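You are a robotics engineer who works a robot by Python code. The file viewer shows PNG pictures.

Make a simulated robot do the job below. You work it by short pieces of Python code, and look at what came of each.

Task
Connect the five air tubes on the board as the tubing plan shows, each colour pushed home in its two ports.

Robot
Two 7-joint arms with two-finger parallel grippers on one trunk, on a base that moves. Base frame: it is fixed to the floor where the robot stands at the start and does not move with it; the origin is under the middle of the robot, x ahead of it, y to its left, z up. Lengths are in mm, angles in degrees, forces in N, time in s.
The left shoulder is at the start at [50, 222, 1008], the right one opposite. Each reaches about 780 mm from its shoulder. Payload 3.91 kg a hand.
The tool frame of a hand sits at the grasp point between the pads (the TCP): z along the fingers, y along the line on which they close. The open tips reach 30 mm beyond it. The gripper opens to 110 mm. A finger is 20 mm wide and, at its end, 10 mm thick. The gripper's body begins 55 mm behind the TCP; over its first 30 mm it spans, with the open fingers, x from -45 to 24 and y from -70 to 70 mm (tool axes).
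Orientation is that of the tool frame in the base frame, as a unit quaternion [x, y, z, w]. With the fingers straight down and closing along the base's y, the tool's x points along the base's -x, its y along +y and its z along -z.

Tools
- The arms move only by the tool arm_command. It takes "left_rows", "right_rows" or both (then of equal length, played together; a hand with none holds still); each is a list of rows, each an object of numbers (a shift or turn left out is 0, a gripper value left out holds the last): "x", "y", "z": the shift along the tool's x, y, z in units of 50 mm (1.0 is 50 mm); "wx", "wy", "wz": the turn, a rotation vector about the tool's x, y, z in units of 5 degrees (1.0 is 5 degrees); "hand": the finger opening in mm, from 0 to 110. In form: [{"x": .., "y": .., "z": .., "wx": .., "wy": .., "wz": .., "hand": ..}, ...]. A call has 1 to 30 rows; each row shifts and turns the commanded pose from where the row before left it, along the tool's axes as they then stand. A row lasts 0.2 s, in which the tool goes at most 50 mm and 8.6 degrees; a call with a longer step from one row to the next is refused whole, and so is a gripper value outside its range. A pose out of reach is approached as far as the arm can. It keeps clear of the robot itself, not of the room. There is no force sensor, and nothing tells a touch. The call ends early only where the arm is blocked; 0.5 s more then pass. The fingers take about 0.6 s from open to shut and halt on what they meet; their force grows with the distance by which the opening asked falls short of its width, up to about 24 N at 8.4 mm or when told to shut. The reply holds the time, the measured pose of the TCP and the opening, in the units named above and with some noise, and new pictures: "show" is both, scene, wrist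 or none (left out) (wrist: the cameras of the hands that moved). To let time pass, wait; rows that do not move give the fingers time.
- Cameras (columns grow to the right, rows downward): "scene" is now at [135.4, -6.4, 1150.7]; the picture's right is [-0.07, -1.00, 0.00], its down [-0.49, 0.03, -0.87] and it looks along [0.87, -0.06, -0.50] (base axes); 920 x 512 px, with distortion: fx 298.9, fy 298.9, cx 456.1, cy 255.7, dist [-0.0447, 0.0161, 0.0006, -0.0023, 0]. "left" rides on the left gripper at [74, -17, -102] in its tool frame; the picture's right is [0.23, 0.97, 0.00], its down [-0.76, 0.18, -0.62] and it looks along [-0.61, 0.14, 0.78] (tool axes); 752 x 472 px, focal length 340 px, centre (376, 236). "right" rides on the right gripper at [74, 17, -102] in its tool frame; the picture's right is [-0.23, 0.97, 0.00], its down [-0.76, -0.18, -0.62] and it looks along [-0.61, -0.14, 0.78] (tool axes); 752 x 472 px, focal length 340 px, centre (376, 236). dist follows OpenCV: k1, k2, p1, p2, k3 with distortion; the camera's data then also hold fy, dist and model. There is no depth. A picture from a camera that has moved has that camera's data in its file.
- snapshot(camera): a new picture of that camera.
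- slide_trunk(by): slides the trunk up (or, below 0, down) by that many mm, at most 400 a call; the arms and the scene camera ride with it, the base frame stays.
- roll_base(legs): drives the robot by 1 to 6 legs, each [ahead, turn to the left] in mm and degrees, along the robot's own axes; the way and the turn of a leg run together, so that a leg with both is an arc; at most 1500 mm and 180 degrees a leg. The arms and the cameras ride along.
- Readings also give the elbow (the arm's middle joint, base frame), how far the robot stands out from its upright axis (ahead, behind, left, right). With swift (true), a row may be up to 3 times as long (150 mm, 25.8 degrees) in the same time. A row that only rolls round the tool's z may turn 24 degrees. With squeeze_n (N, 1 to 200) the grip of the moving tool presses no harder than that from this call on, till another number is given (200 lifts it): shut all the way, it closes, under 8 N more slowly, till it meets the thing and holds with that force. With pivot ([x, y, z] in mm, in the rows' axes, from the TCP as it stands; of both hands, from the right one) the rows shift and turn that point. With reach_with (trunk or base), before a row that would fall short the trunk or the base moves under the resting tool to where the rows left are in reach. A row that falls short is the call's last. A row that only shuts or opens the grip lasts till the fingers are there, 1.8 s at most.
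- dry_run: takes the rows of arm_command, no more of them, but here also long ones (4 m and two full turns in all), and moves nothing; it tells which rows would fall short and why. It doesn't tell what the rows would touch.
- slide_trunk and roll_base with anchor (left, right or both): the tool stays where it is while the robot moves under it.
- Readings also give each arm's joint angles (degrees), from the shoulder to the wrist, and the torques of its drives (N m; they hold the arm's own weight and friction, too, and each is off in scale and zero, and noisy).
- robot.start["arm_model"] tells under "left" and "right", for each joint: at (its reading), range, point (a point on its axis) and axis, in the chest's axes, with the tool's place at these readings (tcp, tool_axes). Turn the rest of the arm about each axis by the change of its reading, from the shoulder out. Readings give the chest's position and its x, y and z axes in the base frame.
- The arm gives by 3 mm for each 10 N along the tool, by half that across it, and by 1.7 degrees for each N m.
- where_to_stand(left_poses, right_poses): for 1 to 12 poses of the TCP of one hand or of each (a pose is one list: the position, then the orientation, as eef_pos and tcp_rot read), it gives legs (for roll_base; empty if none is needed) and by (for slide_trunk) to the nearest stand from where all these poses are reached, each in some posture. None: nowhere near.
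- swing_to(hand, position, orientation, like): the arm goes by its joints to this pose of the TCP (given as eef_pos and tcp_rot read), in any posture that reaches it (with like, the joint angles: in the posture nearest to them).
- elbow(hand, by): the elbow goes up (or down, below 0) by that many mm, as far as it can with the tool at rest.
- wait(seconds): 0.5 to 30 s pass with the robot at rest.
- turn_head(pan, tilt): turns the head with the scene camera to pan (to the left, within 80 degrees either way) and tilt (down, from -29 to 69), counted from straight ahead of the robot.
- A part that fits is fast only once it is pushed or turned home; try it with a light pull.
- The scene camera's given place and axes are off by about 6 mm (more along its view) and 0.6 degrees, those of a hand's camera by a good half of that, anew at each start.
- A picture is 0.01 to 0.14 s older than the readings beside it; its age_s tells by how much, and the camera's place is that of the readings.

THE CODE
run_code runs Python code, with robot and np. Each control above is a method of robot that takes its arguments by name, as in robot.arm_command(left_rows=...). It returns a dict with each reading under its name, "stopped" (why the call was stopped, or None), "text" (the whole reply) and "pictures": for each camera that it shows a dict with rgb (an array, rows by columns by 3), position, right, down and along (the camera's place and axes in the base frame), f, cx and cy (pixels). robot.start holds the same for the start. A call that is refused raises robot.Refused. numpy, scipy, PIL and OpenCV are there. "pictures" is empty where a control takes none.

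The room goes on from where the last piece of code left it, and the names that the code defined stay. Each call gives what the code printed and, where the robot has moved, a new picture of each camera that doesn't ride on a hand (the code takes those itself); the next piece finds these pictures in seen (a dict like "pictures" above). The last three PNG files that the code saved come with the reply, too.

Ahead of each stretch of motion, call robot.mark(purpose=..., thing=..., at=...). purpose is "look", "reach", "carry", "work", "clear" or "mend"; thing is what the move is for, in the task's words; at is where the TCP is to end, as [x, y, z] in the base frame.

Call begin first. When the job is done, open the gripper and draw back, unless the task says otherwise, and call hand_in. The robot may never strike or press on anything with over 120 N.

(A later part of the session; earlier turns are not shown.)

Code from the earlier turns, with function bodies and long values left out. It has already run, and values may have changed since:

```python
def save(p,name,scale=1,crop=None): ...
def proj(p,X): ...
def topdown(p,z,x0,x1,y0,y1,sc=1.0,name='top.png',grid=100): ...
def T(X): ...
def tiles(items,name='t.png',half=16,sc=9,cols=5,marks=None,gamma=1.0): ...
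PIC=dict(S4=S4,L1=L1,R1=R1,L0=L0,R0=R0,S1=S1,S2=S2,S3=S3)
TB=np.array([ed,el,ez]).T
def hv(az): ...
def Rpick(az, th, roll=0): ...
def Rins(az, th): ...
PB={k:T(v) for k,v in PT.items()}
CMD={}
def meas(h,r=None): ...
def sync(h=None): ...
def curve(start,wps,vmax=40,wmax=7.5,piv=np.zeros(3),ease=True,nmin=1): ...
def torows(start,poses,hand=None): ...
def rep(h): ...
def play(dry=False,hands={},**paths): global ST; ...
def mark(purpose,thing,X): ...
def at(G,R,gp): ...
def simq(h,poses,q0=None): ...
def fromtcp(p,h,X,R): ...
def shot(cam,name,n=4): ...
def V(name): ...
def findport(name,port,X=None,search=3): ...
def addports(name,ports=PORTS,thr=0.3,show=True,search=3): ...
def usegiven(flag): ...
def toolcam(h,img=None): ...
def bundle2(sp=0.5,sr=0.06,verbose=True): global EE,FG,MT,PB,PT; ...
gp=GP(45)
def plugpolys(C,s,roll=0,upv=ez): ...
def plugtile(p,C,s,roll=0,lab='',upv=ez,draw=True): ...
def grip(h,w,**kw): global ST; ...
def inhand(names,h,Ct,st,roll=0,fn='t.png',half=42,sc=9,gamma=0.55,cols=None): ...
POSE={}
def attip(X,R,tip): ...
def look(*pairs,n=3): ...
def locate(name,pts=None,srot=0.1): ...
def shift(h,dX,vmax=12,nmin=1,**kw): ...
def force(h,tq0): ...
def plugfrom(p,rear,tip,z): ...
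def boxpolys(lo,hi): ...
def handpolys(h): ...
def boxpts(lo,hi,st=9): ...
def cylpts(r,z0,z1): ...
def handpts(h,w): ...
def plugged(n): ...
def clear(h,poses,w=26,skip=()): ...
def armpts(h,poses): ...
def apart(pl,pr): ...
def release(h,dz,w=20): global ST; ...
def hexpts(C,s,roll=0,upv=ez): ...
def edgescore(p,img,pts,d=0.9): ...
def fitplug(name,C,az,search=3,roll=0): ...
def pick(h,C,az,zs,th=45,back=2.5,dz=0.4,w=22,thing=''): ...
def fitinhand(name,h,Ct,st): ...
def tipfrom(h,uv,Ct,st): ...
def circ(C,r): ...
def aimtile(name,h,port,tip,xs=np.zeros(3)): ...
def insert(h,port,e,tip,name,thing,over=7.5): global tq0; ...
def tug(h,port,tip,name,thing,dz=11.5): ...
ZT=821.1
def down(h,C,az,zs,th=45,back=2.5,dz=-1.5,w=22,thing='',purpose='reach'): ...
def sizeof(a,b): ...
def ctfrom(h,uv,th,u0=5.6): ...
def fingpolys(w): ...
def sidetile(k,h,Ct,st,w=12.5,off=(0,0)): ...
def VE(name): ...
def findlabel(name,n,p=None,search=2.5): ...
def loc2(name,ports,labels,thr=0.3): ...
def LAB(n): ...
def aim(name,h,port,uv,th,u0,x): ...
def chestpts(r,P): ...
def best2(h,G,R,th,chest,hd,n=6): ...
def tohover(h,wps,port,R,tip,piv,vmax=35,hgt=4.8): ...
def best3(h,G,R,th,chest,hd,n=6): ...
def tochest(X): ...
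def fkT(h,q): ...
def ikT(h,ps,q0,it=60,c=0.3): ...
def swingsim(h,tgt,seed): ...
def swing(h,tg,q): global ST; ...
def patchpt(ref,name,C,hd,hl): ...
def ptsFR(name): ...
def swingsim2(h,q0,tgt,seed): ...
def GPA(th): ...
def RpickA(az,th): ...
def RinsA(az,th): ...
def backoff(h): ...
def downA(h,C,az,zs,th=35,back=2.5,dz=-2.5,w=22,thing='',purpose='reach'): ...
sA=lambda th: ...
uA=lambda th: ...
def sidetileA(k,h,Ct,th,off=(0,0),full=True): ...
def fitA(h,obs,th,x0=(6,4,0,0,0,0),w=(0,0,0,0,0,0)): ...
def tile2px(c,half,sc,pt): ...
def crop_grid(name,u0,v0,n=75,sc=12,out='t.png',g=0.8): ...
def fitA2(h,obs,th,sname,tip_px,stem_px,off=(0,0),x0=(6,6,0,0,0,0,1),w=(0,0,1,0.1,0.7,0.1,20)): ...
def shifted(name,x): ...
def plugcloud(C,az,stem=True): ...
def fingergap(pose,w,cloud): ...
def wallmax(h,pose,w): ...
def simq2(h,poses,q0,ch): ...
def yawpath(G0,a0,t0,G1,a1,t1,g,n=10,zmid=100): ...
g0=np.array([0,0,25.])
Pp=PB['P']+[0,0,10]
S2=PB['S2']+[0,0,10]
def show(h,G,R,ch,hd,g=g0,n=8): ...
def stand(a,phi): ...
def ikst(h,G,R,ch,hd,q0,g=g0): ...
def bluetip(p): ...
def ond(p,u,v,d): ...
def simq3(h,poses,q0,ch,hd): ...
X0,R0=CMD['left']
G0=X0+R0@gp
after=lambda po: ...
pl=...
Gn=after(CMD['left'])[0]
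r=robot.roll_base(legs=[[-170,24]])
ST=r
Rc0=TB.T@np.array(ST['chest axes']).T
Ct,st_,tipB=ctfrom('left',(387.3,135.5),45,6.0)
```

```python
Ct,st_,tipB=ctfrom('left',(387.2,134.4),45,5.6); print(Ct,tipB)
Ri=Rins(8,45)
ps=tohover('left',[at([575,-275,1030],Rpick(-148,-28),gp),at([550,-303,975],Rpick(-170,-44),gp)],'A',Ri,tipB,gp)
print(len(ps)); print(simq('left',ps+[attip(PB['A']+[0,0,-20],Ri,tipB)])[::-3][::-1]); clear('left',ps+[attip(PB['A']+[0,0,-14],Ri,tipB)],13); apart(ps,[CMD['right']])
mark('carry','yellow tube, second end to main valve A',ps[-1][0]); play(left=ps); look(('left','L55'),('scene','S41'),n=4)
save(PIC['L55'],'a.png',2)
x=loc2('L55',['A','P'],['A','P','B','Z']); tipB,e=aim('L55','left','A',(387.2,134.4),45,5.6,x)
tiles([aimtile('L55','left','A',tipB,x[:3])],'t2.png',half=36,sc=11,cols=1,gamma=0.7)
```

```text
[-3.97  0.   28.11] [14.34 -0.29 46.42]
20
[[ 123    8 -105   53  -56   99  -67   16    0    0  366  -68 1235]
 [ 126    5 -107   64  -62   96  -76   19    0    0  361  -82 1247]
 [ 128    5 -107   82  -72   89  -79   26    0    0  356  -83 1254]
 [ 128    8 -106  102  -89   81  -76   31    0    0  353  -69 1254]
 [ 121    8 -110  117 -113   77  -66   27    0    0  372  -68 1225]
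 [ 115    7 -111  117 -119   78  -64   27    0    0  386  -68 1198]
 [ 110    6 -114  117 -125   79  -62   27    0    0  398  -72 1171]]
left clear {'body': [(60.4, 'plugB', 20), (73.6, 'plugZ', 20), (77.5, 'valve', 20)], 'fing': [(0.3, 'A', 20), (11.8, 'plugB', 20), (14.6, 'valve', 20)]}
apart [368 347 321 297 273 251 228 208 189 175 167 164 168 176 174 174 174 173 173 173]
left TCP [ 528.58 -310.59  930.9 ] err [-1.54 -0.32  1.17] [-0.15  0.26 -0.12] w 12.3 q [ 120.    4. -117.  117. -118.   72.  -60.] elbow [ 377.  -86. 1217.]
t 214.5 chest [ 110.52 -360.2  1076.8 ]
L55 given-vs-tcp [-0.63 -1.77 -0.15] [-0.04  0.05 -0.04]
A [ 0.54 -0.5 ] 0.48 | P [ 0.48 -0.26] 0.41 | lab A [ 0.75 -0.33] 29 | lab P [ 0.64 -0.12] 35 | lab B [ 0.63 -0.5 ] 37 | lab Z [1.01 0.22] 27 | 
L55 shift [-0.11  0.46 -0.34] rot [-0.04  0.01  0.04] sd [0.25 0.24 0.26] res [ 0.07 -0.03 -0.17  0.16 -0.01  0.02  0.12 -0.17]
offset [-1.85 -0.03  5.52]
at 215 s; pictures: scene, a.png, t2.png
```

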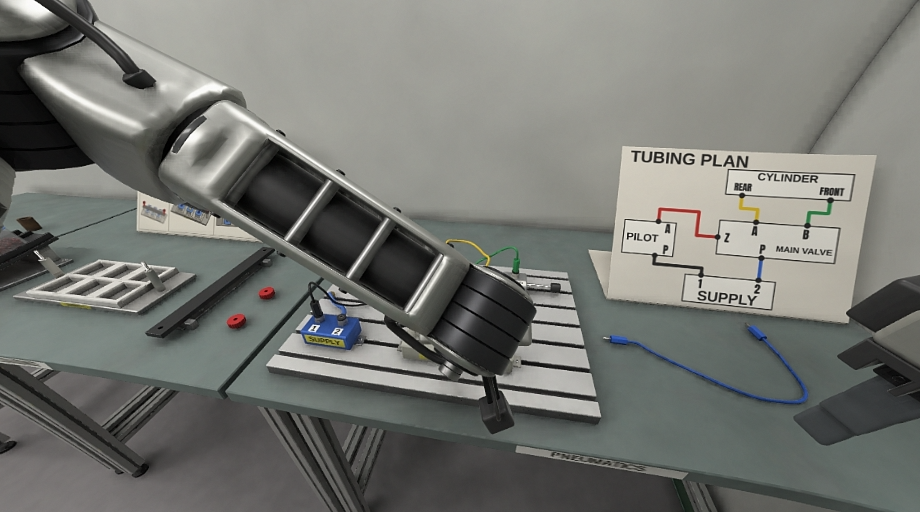

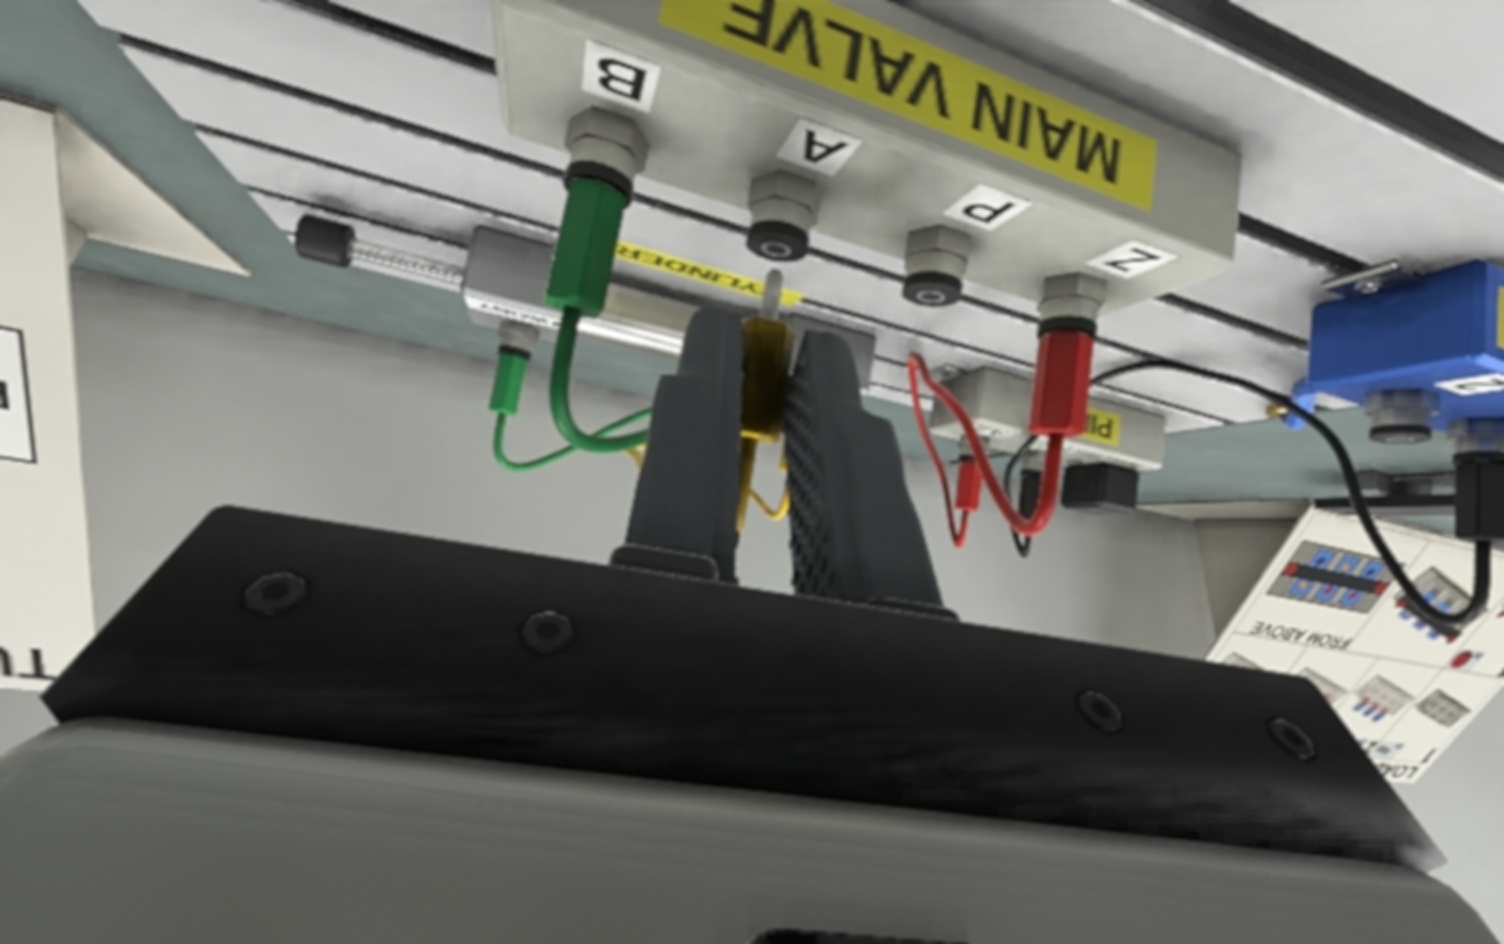

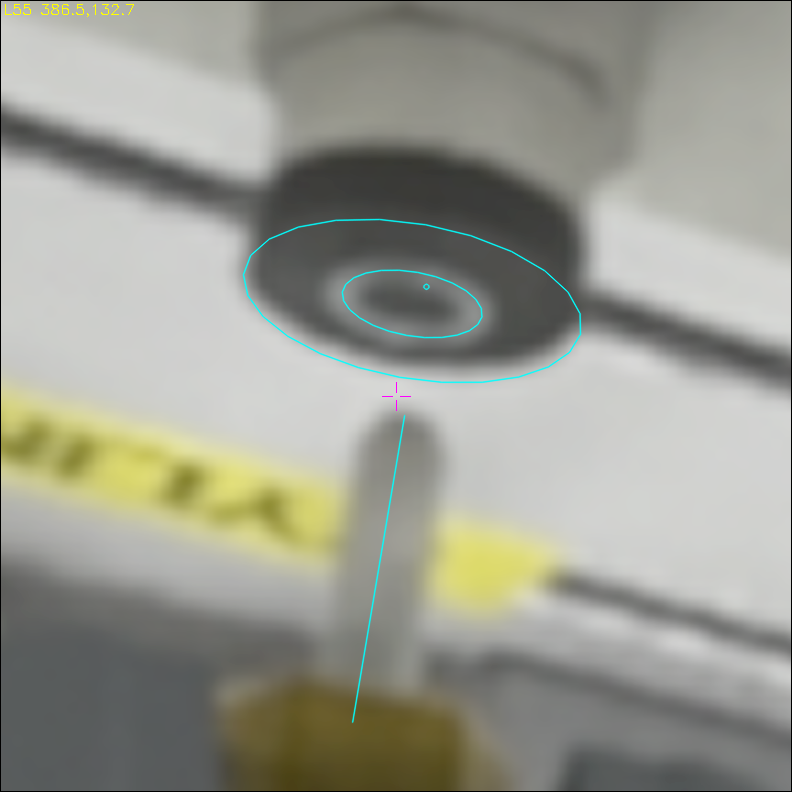

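```python
e=np.array([-1.7,-0.03,5.5])
insert('left','A',e,tipB,'L56','yellow tube, push home in main valve A',over=7.0)
x=loc2('L56',[],['A','P','B','Z']); X,R=POSE['L56']['left']; print('tip',X+x[:3]+R@tipB-PB['A'])
save(PIC['L56'],'a.png',4,crop=(230,60,560,290))
```

```text
left TCP [ 530.13 -310.39  911.2 ] err [-1.69 -0.16  7.57] [ 0.02 -0.93  0.06] w 12.3 q [ 118.    2. -119.  117. -122.   72.  -57.] elbow [ 390.  -91. 1206.]
t 216.7 chest [ 109.92 -360.76 1078.5 ]
L56 given-vs-tcp [-0.63 -2.35 -0.45] [0.06 0.12 0.07]
tip read [  0.7   -0.09 -13.36] F [  3.88  -0.29 -17.63]
lab A [0.8 0.3] 20 | lab P [0.63 0.28] 26 | lab B [0.6  0.39] 28 | lab Z [0.91 0.33] 21 | 
L56 shift [-0.84 -0.38  0.11] rot [-0.03  0.    0.02] sd [0.24 0.22 0.24] res [ 0.13 -0.09 -0.16  0.1  -0.06  0.05  0.1  -0.07]
tip [ -0.14  -0.48 -13.25]
at 217 s; pictures: scene, a.png
```

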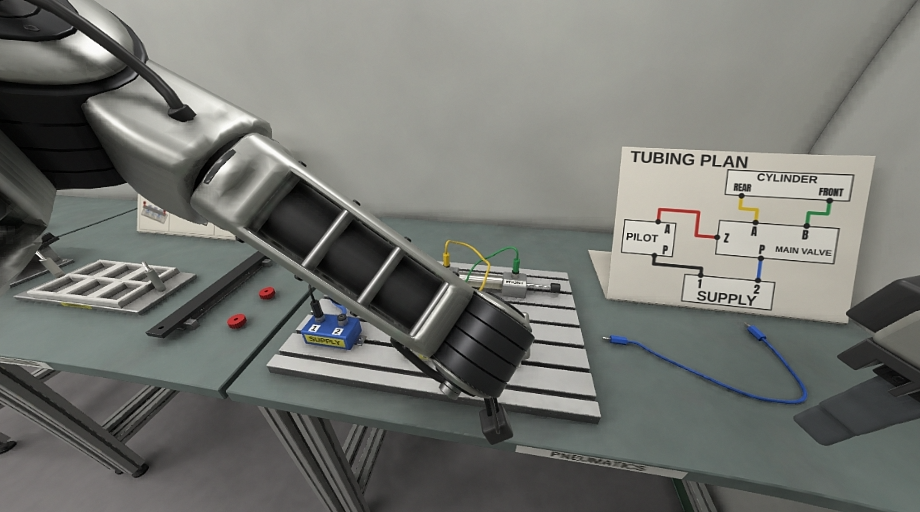

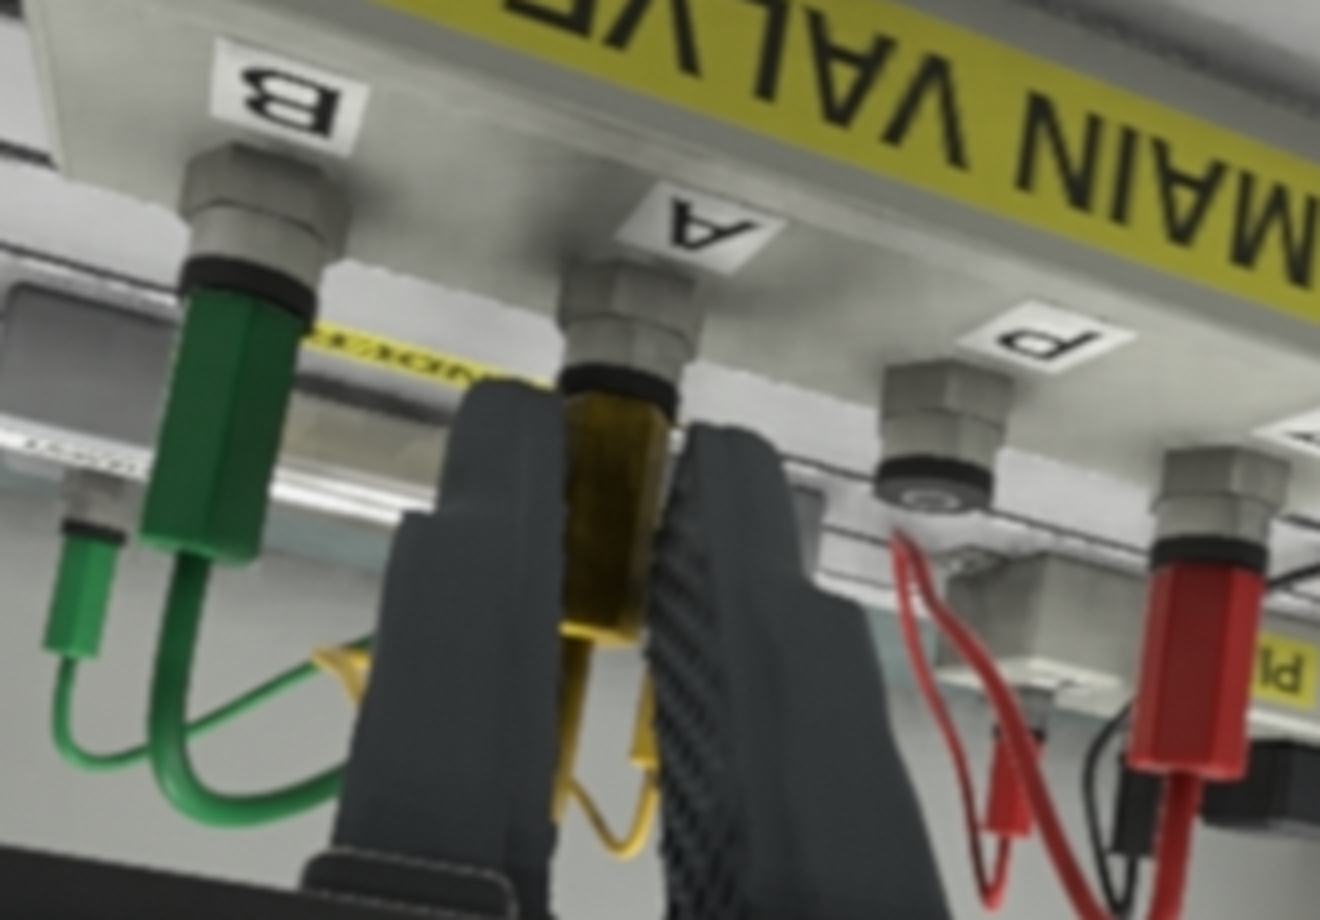

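```python
tug('left','A',tipB,'L57','yellow tube in main valve A',dz=9.5)
x=loc2('L57',[],['A','P','B','Z']); X,R=POSE['L57']['left']; print('tip',X+x[:3]+R@tipB-PB['A'])
tiles([(V(k),383,175,k) for k in('L56','L57')],'t2.png',half=55,sc=7,cols=2,gamma=0.7)
look(('scene','S42'),n=4)
topdown(V('S42'),ZT+5.75,500,760,-860,-470,3.5,'t.png',50);
```

```text
left TCP [ 530.74 -310.19  911.7 ] err [-1.08  0.04 -1.43] [-0.15  0.26 -0.12] w 12.3 q [ 118.    3. -119.  117. -121.   72.  -58.] elbow [ 387.  -91. 1208.]
t 217.7 chest [ 109.68 -360.96 1076.4 ]
L57 given-vs-tcp [-0.04 -1.69  0.53] [-0.07 -0.01 -0.02]
tip read [  0.42  -0.09 -13.34] F [1.53 2.01 2.93]
lab A [0.66 0.27] 20 | lab P [0.38 0.24] 28 | lab B [0.57 0.39] 32 | lab Z [0.62 0.39] 24 | 
L57 shift [-0.63 -0.29  0.04] rot [-0.    0.   -0.02] sd [0.24 0.22 0.24] res [ 0.22 -0.06 -0.1   0.18 -0.11 -0.02 -0.01 -0.1 ]
tip [ -0.21  -0.38 -13.3 ]
at 218 s; pictures: scene, t2.png, t.png
```

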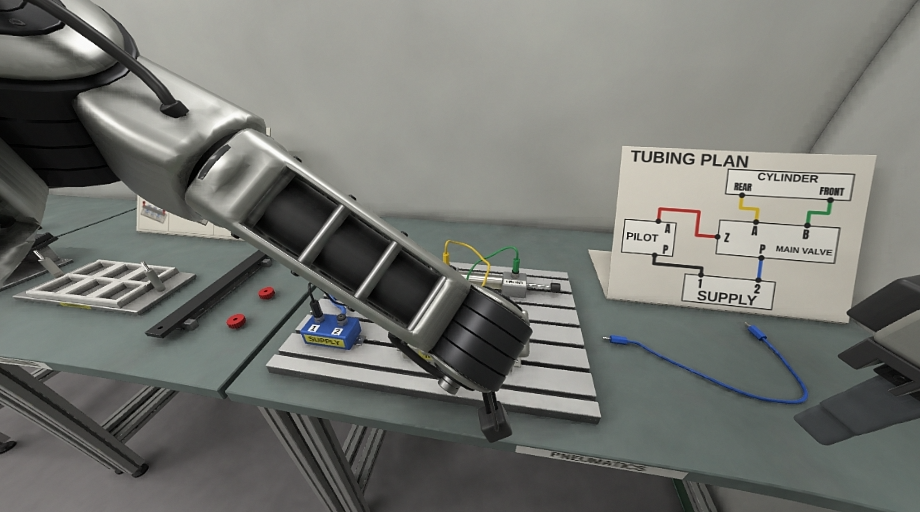

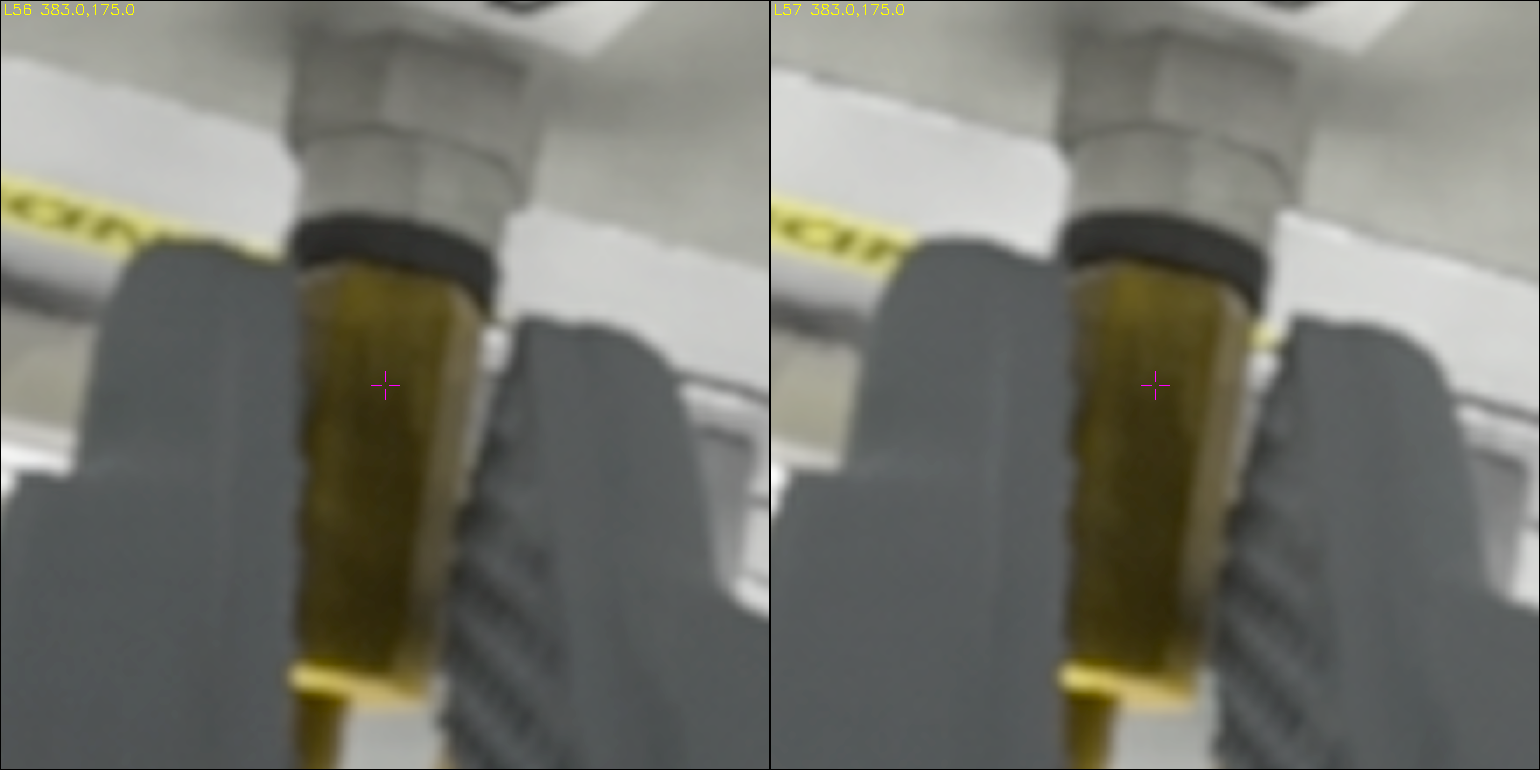

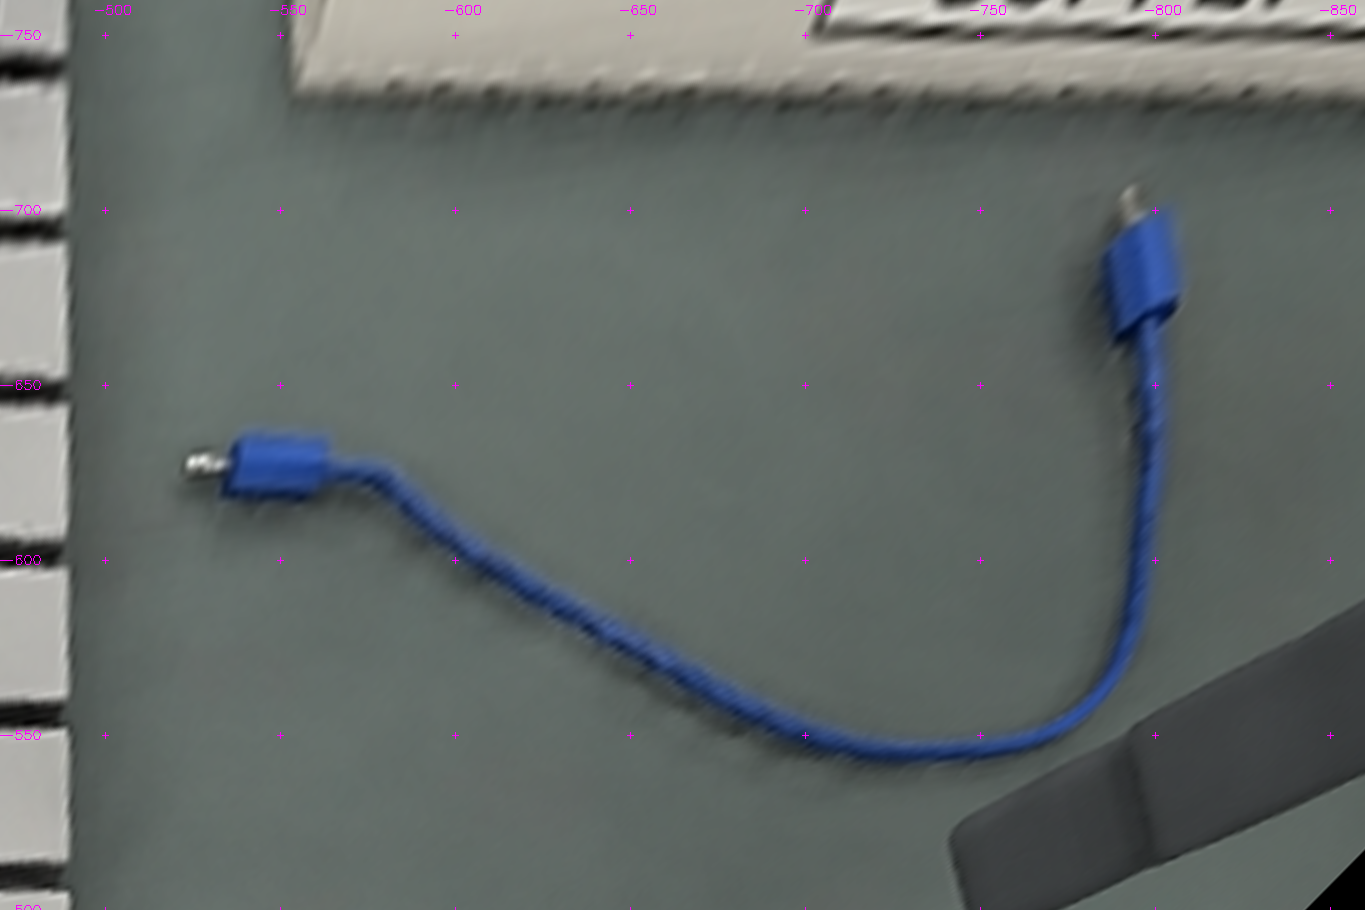

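```python
tug('left','A',tipB,'L58','yellow tube in main valve A',dz=2.0)
x=loc2('L58',[],['A','P','B','Z']); X,R=POSE['L58']['left']; print('tip',X+x[:3]+R@tipB-PB['A'])
tiles([(V(k),383,175,k) for k in('L56','L58')],'t2.png',half=40,sc=7,cols=2,gamma=0.7)
```

```text
left TCP [ 529.79 -311.48  911.4 ] err [-2.03 -1.25 -3.73] [-0.33  0.46 -0.22] w 12.3 q [ 118.    3. -119.  117. -120.   72.  -58.] elbow [ 387.  -87. 1208.]
t 218.4 chest [ 110.18 -360.92 1076.6 ]
L58 given-vs-tcp [-1.62 -2.27  1.12] [0.11 0.03 0.02]
tip read [ -0.66  -1.55 -13.72] F [0.06 2.17 7.5 ]
lab A [-1.4  -1.48] 21 | lab P [-1.6  -1.85] 28 | lab B [-1.41 -1.05] 30 | lab Z [-1.48 -2.19] 23 | 
L58 shift [0.33 1.07 0.56] rot [ 0.02 -0.01 -0.01] sd [0.24 0.22 0.24] res [ 0.16 -0.03 -0.11  0.11 -0.04 -0.02  0.   -0.04]
tip [ -0.34  -0.48 -13.16]
at 218 s; pictures: scene, t2.png
```

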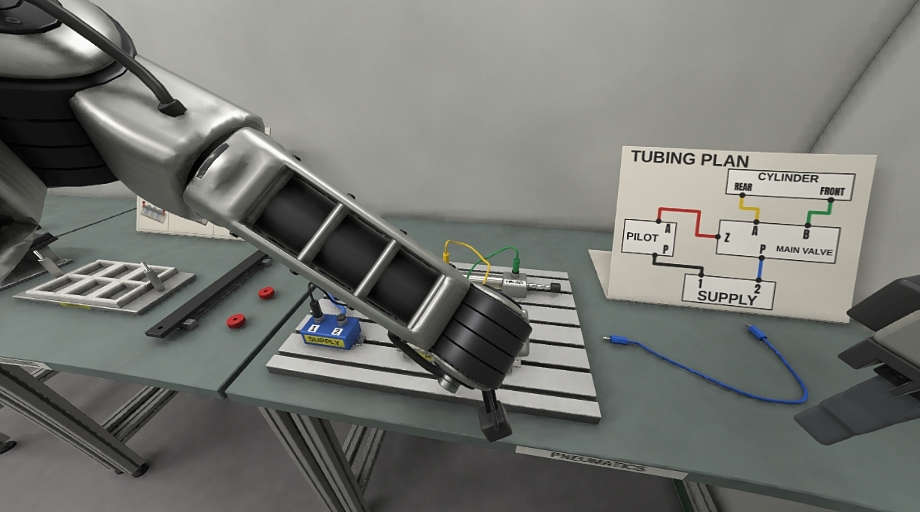

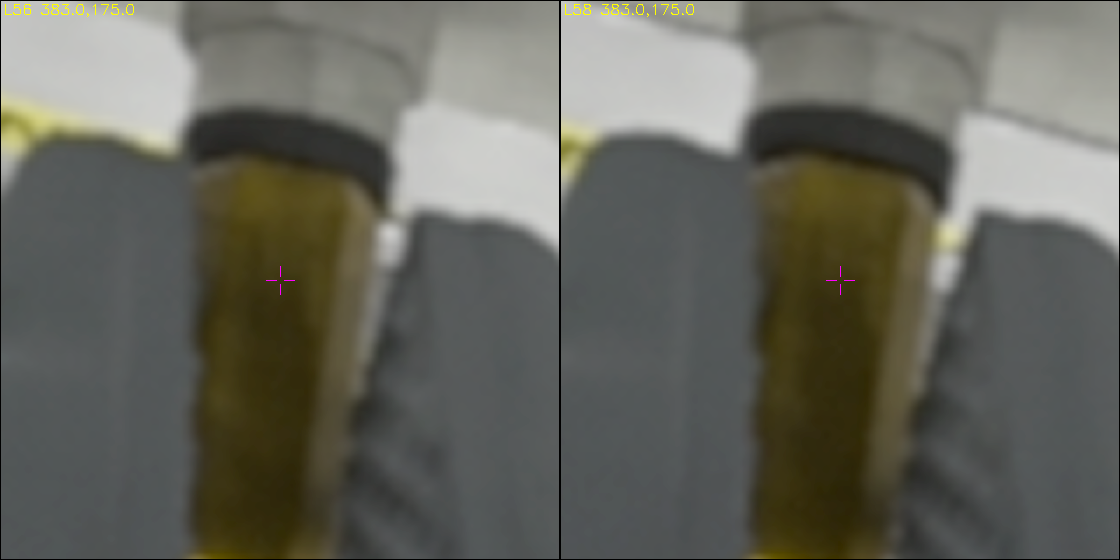

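```python
plugged('A')
Ch,azh=fitplug('S42',[626,-548,ZT+5.75],87,search=3)
chN=T(ST['chest position']); hN=10.03
qR=np.array(ST['right_joint angles']); Gp=CMD['right'][0]+CMD['right'][1]@g0; H=[626,-548,827]; T2=[620,-570,827]
seqs={'B-B,A-A':[(Gp,204,-8),(H,87,45),(Pp,190,-45),(T2,110,-42),(S2,35,48)],
      'B-B,B-B':[(Gp,204,-8),(H,87,45),(Pp,190,-45),(T2,-70,45),(S2,-145,-45)],
      'B-B,B-B+':[(Gp,204,-8),(H,87,45),(Pp,190,-45),(T2,290,45),(S2,215,-45)],
      'B-B,B-B+(-45)':[(Gp,204,-8),(H,87,45),(Pp,190,-45),(T2,270,45),(S2,215,-45)]}
for k,sq in seqs.items():
    q=qR; print(k)
    for a,b in zip(sq,sq[1:]):
        s=simq3('right',yawpath(*a,*b,g0,n=14),q,chN,hN); q=s[-1][:7]; print('  ',s[-1],'min margin',s[:,7].min(),'max err',s[:,8:10].max(0))
```

```text
S42 C [ 625.55 -547.5   826.85] az 84.8 score 6.7
B-B,A-A
   [  80   69  -95   88  -48   57  -77   52    0    0  365 -817 1053] min margin 7 max err [0 0]
   [ 110    7 -114  116 -124   79  -63   28    0    0  479 -541 1172] min margin 25 max err [0 0]
   [ 102   33 -123  100 -108   97  -33   18    0    0  475 -674 1118] min margin 18 max err [0 0]
   [  99   -7 -106   90 -132   64   90   16    0    0  473 -464 1118] min margin 16 max err [0 0]
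B-B,B-B
   [  80   69  -95   88  -48   57  -77   52    0    0  365 -817 1053] min margin 7 max err [0 0]
   [ 110    7 -114  116 -124   79  -63   28    0    0  479 -541 1172] min margin 25 max err [0 0]
   [  97   34 -118  100 -113  103  147   12    0    0  477 -674 1099] min margin 12 max err [0 0]
   [ 113  -13 -118   88   63  -51   96   10    0    0  446 -441 1181] min margin 0 max err [23  4]
B-B,B-B+
   [  80   69  -95   88  -48   57  -77   52    0    0  365 -817 1053] min margin 7 max err [0 0]
   [ 110    7 -114  116 -124   79  -63   28    0    0  479 -541 1172] min margin 25 max err [0 0]
   [ 114   15 -147  117 -105   84 -172    0   73   16  478 -587 1177] min margin 0 max err [74 27]
   [  98   -7 -104   88 -128   65  -95   16    0    0  474 -464 1113] min margin 0 max err [74 32]
B-B,B-B+(-45)
   [  80   69  -95   88  -48   57  -77   52    0    0  365 -817 1053] min margin 7 max err [0 0]
   [ 110    7 -114  116 -124   79  -63   28    0    0  479 -541 1172] min margin 25 max err [0 0]
   [ 108   34 -130  102  -99  105 -172    0   67   28  467 -681 1144] min margin 0 max err [76 29]
   [  98   -7 -104   88 -128   65  -95   16    0    0  474 -464 1114] min margin 0 max err [66 26]
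at 218 s; pictures: none, as the robot has not moved
```

```python
X,R=CMD['left']; st=(X+[0,0,-3.8],R); sv=CMD['left']; CMD['left']=st; b=backoff('left'); CMD['left']=sv
wl=b+[(np.array([478,-250,1010.]),Rins(2,48)),(np.array([470,-90,1030.]),Rins(-12,52)),(np.array([478,45,1005.]),Rins(-25,55))]
pl=curve(st,wl,vmax=38); print(len(pl)); print(simq('left',pl)[::-3][::-1]); clear('left',pl,20)
Rh=Rpick(85,45); Gh=Ch-10*hv(85)+[0,0,52]
wr=[at([520,-590,965],Rpick(150,12),gp),at([605,-570,915],Rpick(98,40),gp),at(Gh,Rh,gp)]
pr=curve(CMD['right'],wr,vmax=38,piv=gp); print(len(pr)); print(simq('right',pr)[::-3][::-1]); clear('right',pr+[at(Ch,Rh,gp)],22); apart(pl,pr)
tc=toolcam('left'); Xe,Re=pl[-1]
for n in('S2','S1','P'): print(n,proj(tc,Re.T@(PB[n]-Xe)),np.linalg.norm(Xe+Re@tc['position']-PB[n]).round())
```

```text
14
[[ 119    6 -112  121 -116   78  -60   23    0    0  378  -77 1216]
 [ 126   29 -104  134 -107   76  -80   10    0    0  316   32 1229]
 [ 122   60  -99  137 -100   71 -117    7    0    0  218  135 1162]
 [ 115   80  -94  127  -88   69 -158   14    0    0  134  163 1105]
 [  52   83  -32  119  -88   75 -172    0   14    8  116  164 1061]]
left clear {'body': [(73.4, 'plugB', 0), (77.2, 'plugA', 0), (86.4, 'plugZ', 0)], 'fing': [(3.4, 'plugA', 0), (13.0, 'plugB', 0), (14.1, 'A', 0)]}
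20
[[ 118   85  -87  138  -69  104 -130    6    0    0  288 -855 1098]
 [ 117   77  -94  126  -69  104 -114   11    0    0  326 -838 1115]
 [ 117   70 -101  113  -66  101 -101   14    0    0  353 -821 1128]
 [ 114   67 -104  100  -60   98  -91   17    0    0  368 -811 1127]
 [ 107   67 -102   91  -54   91  -84   24    0    0  371 -812 1111]
 [  97   71  -97   89  -50   78  -75   37    0    0  362 -820 1089]
 [  87   73  -94   92  -49   62  -69   52    0    0  352 -827 1069]]
right clear {'body': [(45.5, 'table', 20), (64.9, 'card0', 20), (72.2, 'card1', 20)], 'fing': [(-0.4, 'table', 20), (45.6, 'board', 20), (86.2, 'card0', 20)]}
apart [172 169 179 207 238 272 306 335 369 408 452 498 538 566 573 576 577 573 569 567]
S2 [243.53 100.7 ] 305.0
S1 [289.04  97.75] 283.0
P [ 87.92 111.12] 424.0
at 218 s; pictures: none, as the robot has not moved
```

```python
def leftout(start):
    sv=CMD['left']; CMD['left']=start; b=backoff('left'); CMD['left']=sv
    return curve(start,b+[(np.array([478,-250,1010.]),Rins(8,47)),(np.array([465,-100,1025.]),Rins(7,50)),(np.array([455,35,1010.]),Rins(5,52))],vmax=34)
pl=leftout(st); s=simq('left',pl); print(s[::-3][::-1]); Xe,Re=pl[-1]
for n in('S2','S1','P'): print(n,proj(tc,Re.T@(PB[n]-Xe)),np.linalg.norm(Xe+Re@tc['position']-PB[n]).round())
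assert s[:,7].min()>3 and s[:,8].max()<2
mark('clear','yellow tube in main valve A',pl[1][0]); release('left',-3.8,19)
pl=leftout(CMD['left'])
mark('reach','blue tube, first end',pr[-1][0]); play(left=pl,right=pr,hands={'right':22})
look(('right','R28'),('scene','S43'),('left','L59'),n=4); save(PIC['R28'],'a.png',1.5); save(PIC['L59'],'b.png',1.5)
C,az=fitplug('R28',Ch,85,search=4); tiles([plugtile(V('R28'),C,hv(az),0,'R28')],'t2.png',half=45,sc=9,cols=1,gamma=0.8)
```

```text
[[ 122    9 -108  124 -113   79  -62   20    0    0  367  -61 1228]
 [ 127   30 -104  134 -106   80  -75   10    0    0  313   33 1233]
 [ 124   54 -102  139 -105   80  -96    5    0    0  236  122 1180]
 [ 119   77  -98  137 -103   78 -122    7    0    0  148  161 1117]
 [ 112   88  -93  130 -101   74 -141   14    0    0   96  164 1087]]
S2 [162.56  21.4 ] 288.0
S1 [229.01  42.02] 275.0
P [-187.96  -86.77] 383.0
left TCP [ 531.11 -309.24  912.6 ] err [-0.71  0.99  1.27] [-0.3   0.08 -0.19] w 19.1 q [ 118.    3. -119.  117. -121.   72.  -58.] elbow [ 387.  -90. 1205.]
left TCP [ 452.65   35.37 1010.9 ] err [-2.35  0.37  0.9 ] [-0.21  0.07 -0.13] w 19.1 q [ 138.   88. -119.  131. -100.   73. -140.] elbow [  95.  166. 1090.]
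right TCP [ 623.2  -572.28  900.1 ] err [-0.25 -0.73 -1.03] [0.03 0.13 0.  ] w 22.2 q [  93.   73. -101.   92.  -47.   60.  -71.] elbow [ 353. -824. 1078.]
t 223.5 chest [ 111.61 -360.18 1077.1 ]
R28 given-vs-tcp [-0.81 -0.3  -0.52] [-0.05 -0.   -0.06]
L59 given-vs-tcp [ 0.66 -2.72 -1.18] [ 0.12 -0.01  0.02]
R28 C [ 623.23 -546.55  826.85] az 81.3 score 5.0
at 224 s; pictures: scene, a.png, b.png, t2.png
```

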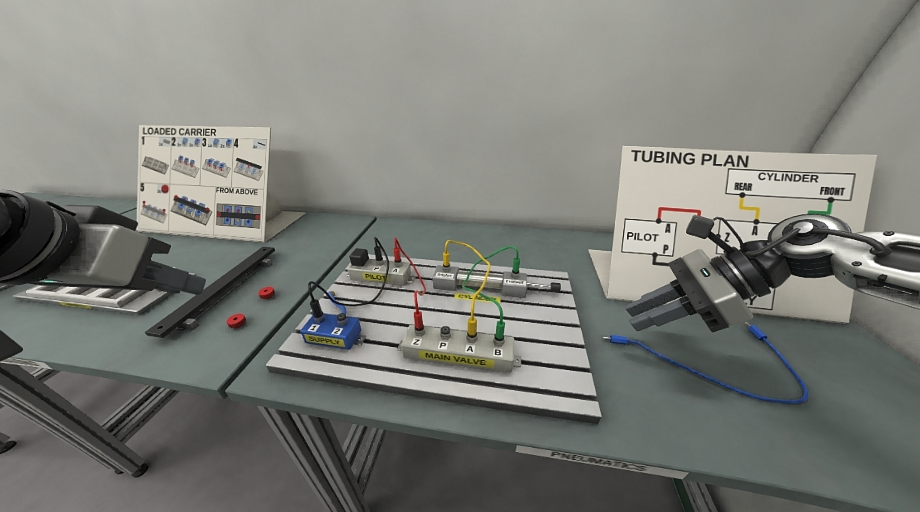

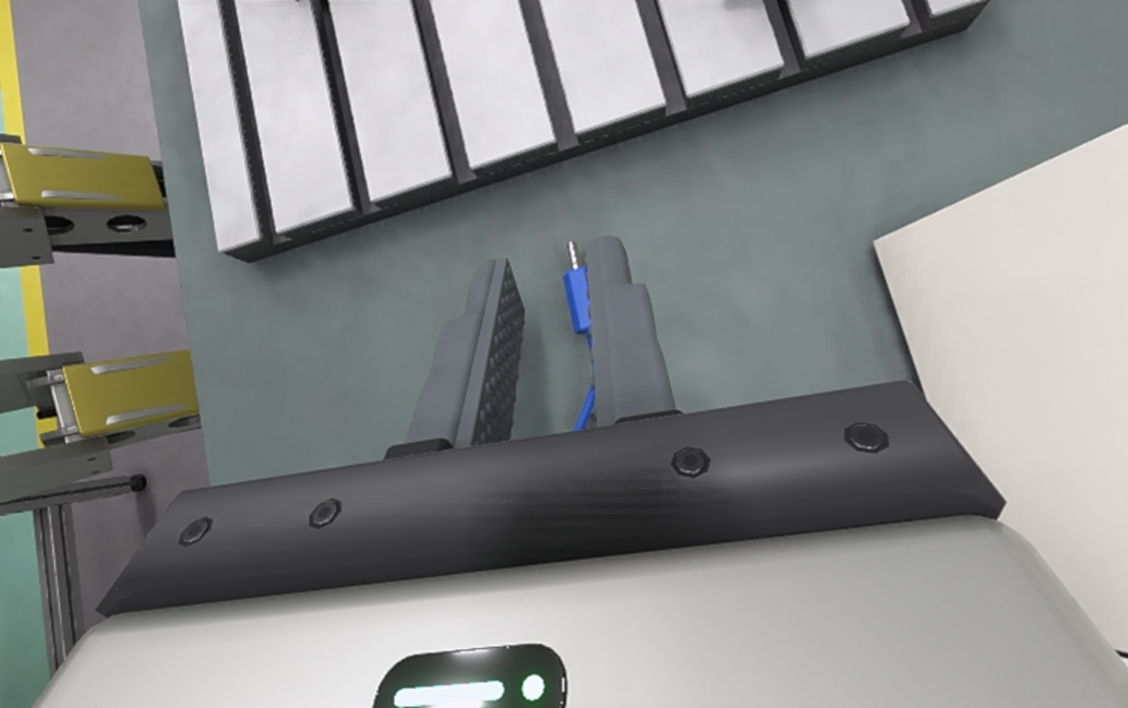

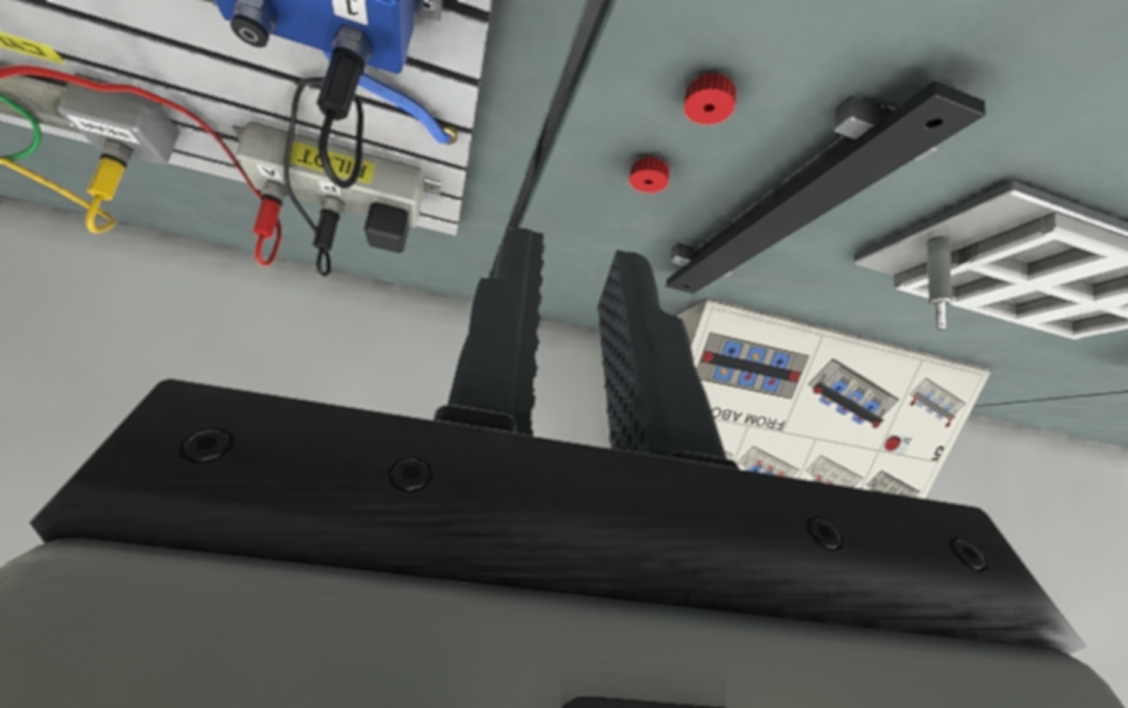

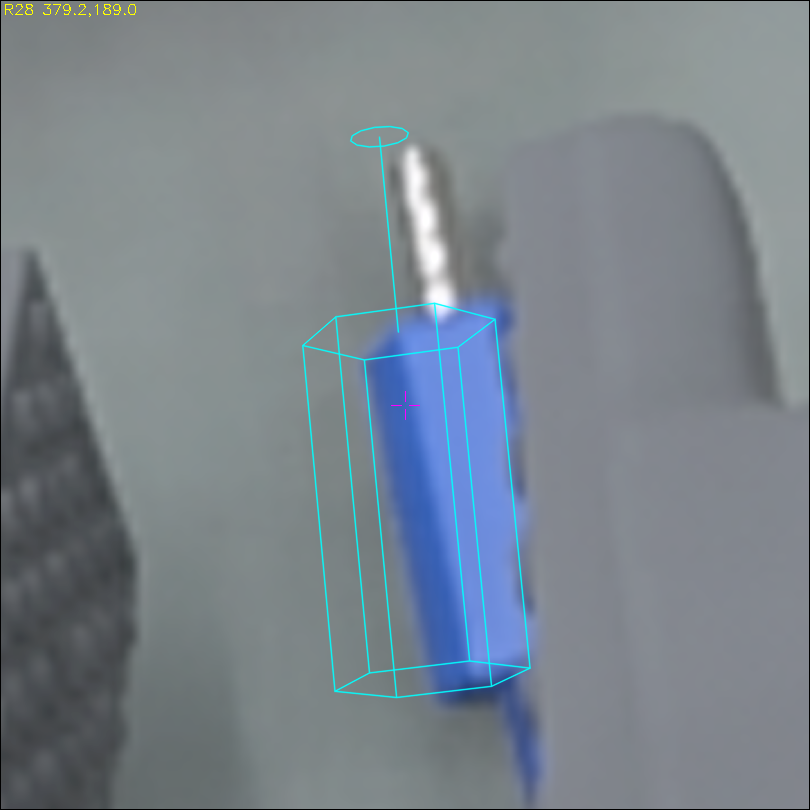

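```python
C,az=plugfrom(V('R28'),(390.3,218.8),(381.0,160.0),ZT+5.75)
tiles([plugtile(V('R28'),C,hv(az),0,'R28')],'t2.png',half=45,sc=9,cols=1,gamma=0.8)
```

```text
C [ 627.37 -547.74  826.85] az 84.6 len 37.1
at 224 s; pictures: t2.png
```

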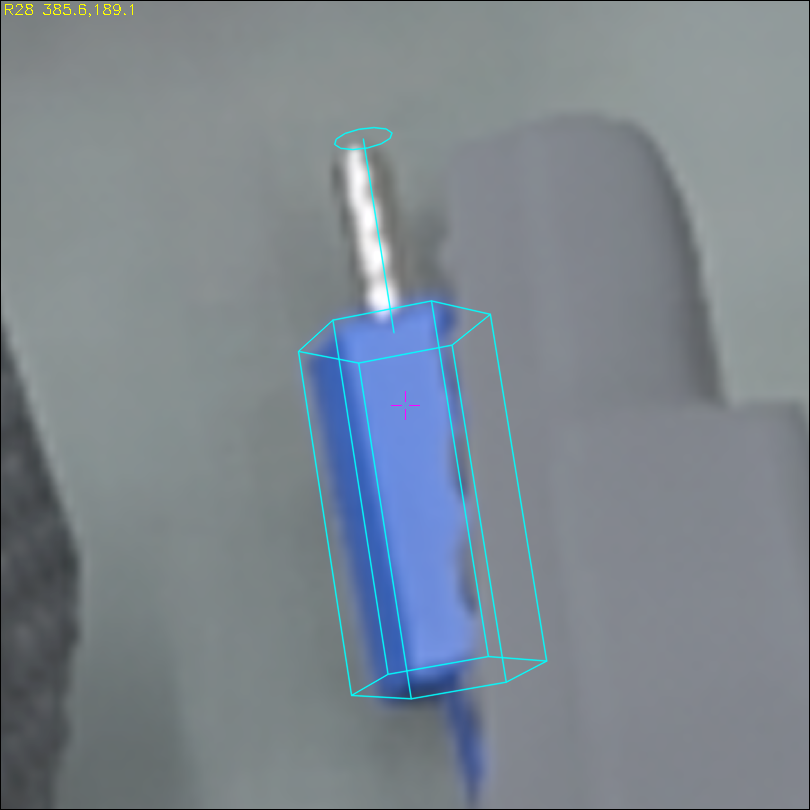

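```python
C=np.array([628.2,-547.6,ZT+5.75])
down('right',C,86.5,ZT,45,back=2.5,dz=-3.0,w=22,thing='blue tube, first end')
look(('right','R29')); X,R=meas('right')
C2,az2=fitplug('R29',C,86.5,search=1.5); print(R.T@(C2-X)); tiles([plugtile(V('R29'),C2,hv(az2),0,'R29')],'t2.png',half=60,sc=7,cols=1,gamma=0.8)
```

```text
right clear {'body': [(42.8, 'table', 0), (59.7, 'card0', 0), (67.6, 'card1', 0)], 'fing': [(-3.2, 'table', 0), (48.7, 'board', 0), (83.3, 'card0', 0)]}
right TCP [ 626.29 -566.18  848.1 ] err [-0.9  -1.97  1.72] [ 0.11  0.09 -0.17] w 21.9 q [  85.   69. -102.   88.  -45.   56.  -78.] elbow [ 368. -816. 1062.]
t 224.9 chest [ 111.16 -360.13 1077.2 ]
corner above surface -1.26 F [-0.05 -0.28 -3.55]
R29 given-vs-tcp [0.96 1.26 0.09] [0.02 0.11 0.01]
R29 C [ 629.51 -548.22  826.85] az 87.0 score 6.0
[-2.26  2.1  27.84]
at 225 s; pictures: scene, t2.png
```

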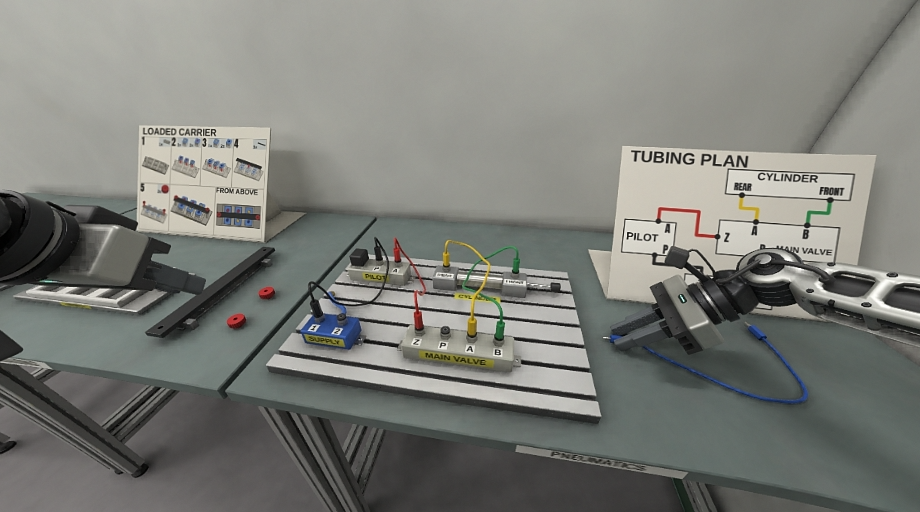

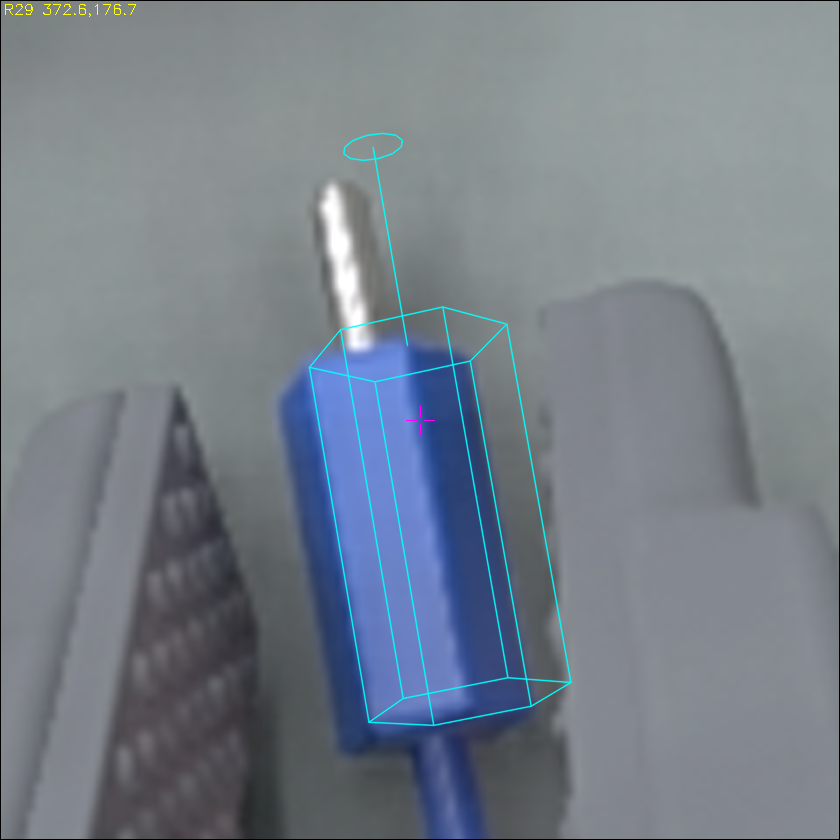

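```python
grip('right',0)
assert 11.5<ST['right_gripper_width']<13.5
X0,R0=CMD['right']; G0=X0+R0@gp
p1=curve(CMD['right'],[at(G0+[0,1,22],R0,gp),at([620,-530,915],Rpick(98,34),gp),at([598,-470,972],Rpick(120,14),gp)],vmax=32,piv=gp)
print(simq('right',p1)[::-3][::-1]); clear('right',p1,13)
mark('carry','blue tube, first end to main valve P',p1[-1][0]); play(right=p1); look(('right','R30'),('scene','S44'),n=4)
crop_grid('R30',335,120,60,15,'t.png')
Ct=np.array([-10,0,30.])+5.8*np.array([1,0,-1])/2**.5+2.5*np.array([1,0,1])/2**.5
tiles([sidetile('S44','right',Ct,st_),sidetile('S44','right',Ct,st_)[:4]],'t2.png',half=24,sc=16,cols=2,gamma=0.7)
print(proj(toolcam('right'),Ct+25.9*st_))
```

```text
right TCP [ 626.59 -566.26  848.1 ] err [-0.59 -2.05  1.72] [ 0.29 -0.18 -0.34] w 12.1 q [  85.   69. -102.   88.  -45.   56.  -79.] elbow [ 366. -815. 1060.]
[[  91   68  -94   90  -53   68  -68   47    0    0  375 -811 1077]
 [ 101   56  -92   90  -62   85  -64   30    0    0  416 -772 1110]
 [ 108   46  -96   91  -65   91  -64   24    0    0  441 -732 1144]]
right clear {'body': [(55.1, 'table', 0), (65.5, 'card0', 0), (69.0, 'card1', 0)], 'fing': [(9.3, 'table', 0), (49.2, 'board', 0), (88.6, 'card0', 0)]}
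right TCP [ 598.01 -471.02 1000.  ] err [-0.31 -0.46  1.61] [ 0.06 -0.12 -0.12] w 12.1 q [ 112.   46. -101.   91.  -62.   89.  -65.] elbow [ 438. -730. 1151.]
t 227.8 chest [ 110.32 -358.29 1079.8 ]
R30 given-vs-tcp [ 0.93 -0.12 -0.49] [ 0.05 -0.1  -0.04]
[362.96 142.14]
at 228 s; pictures: scene, t.png, t2.png
```

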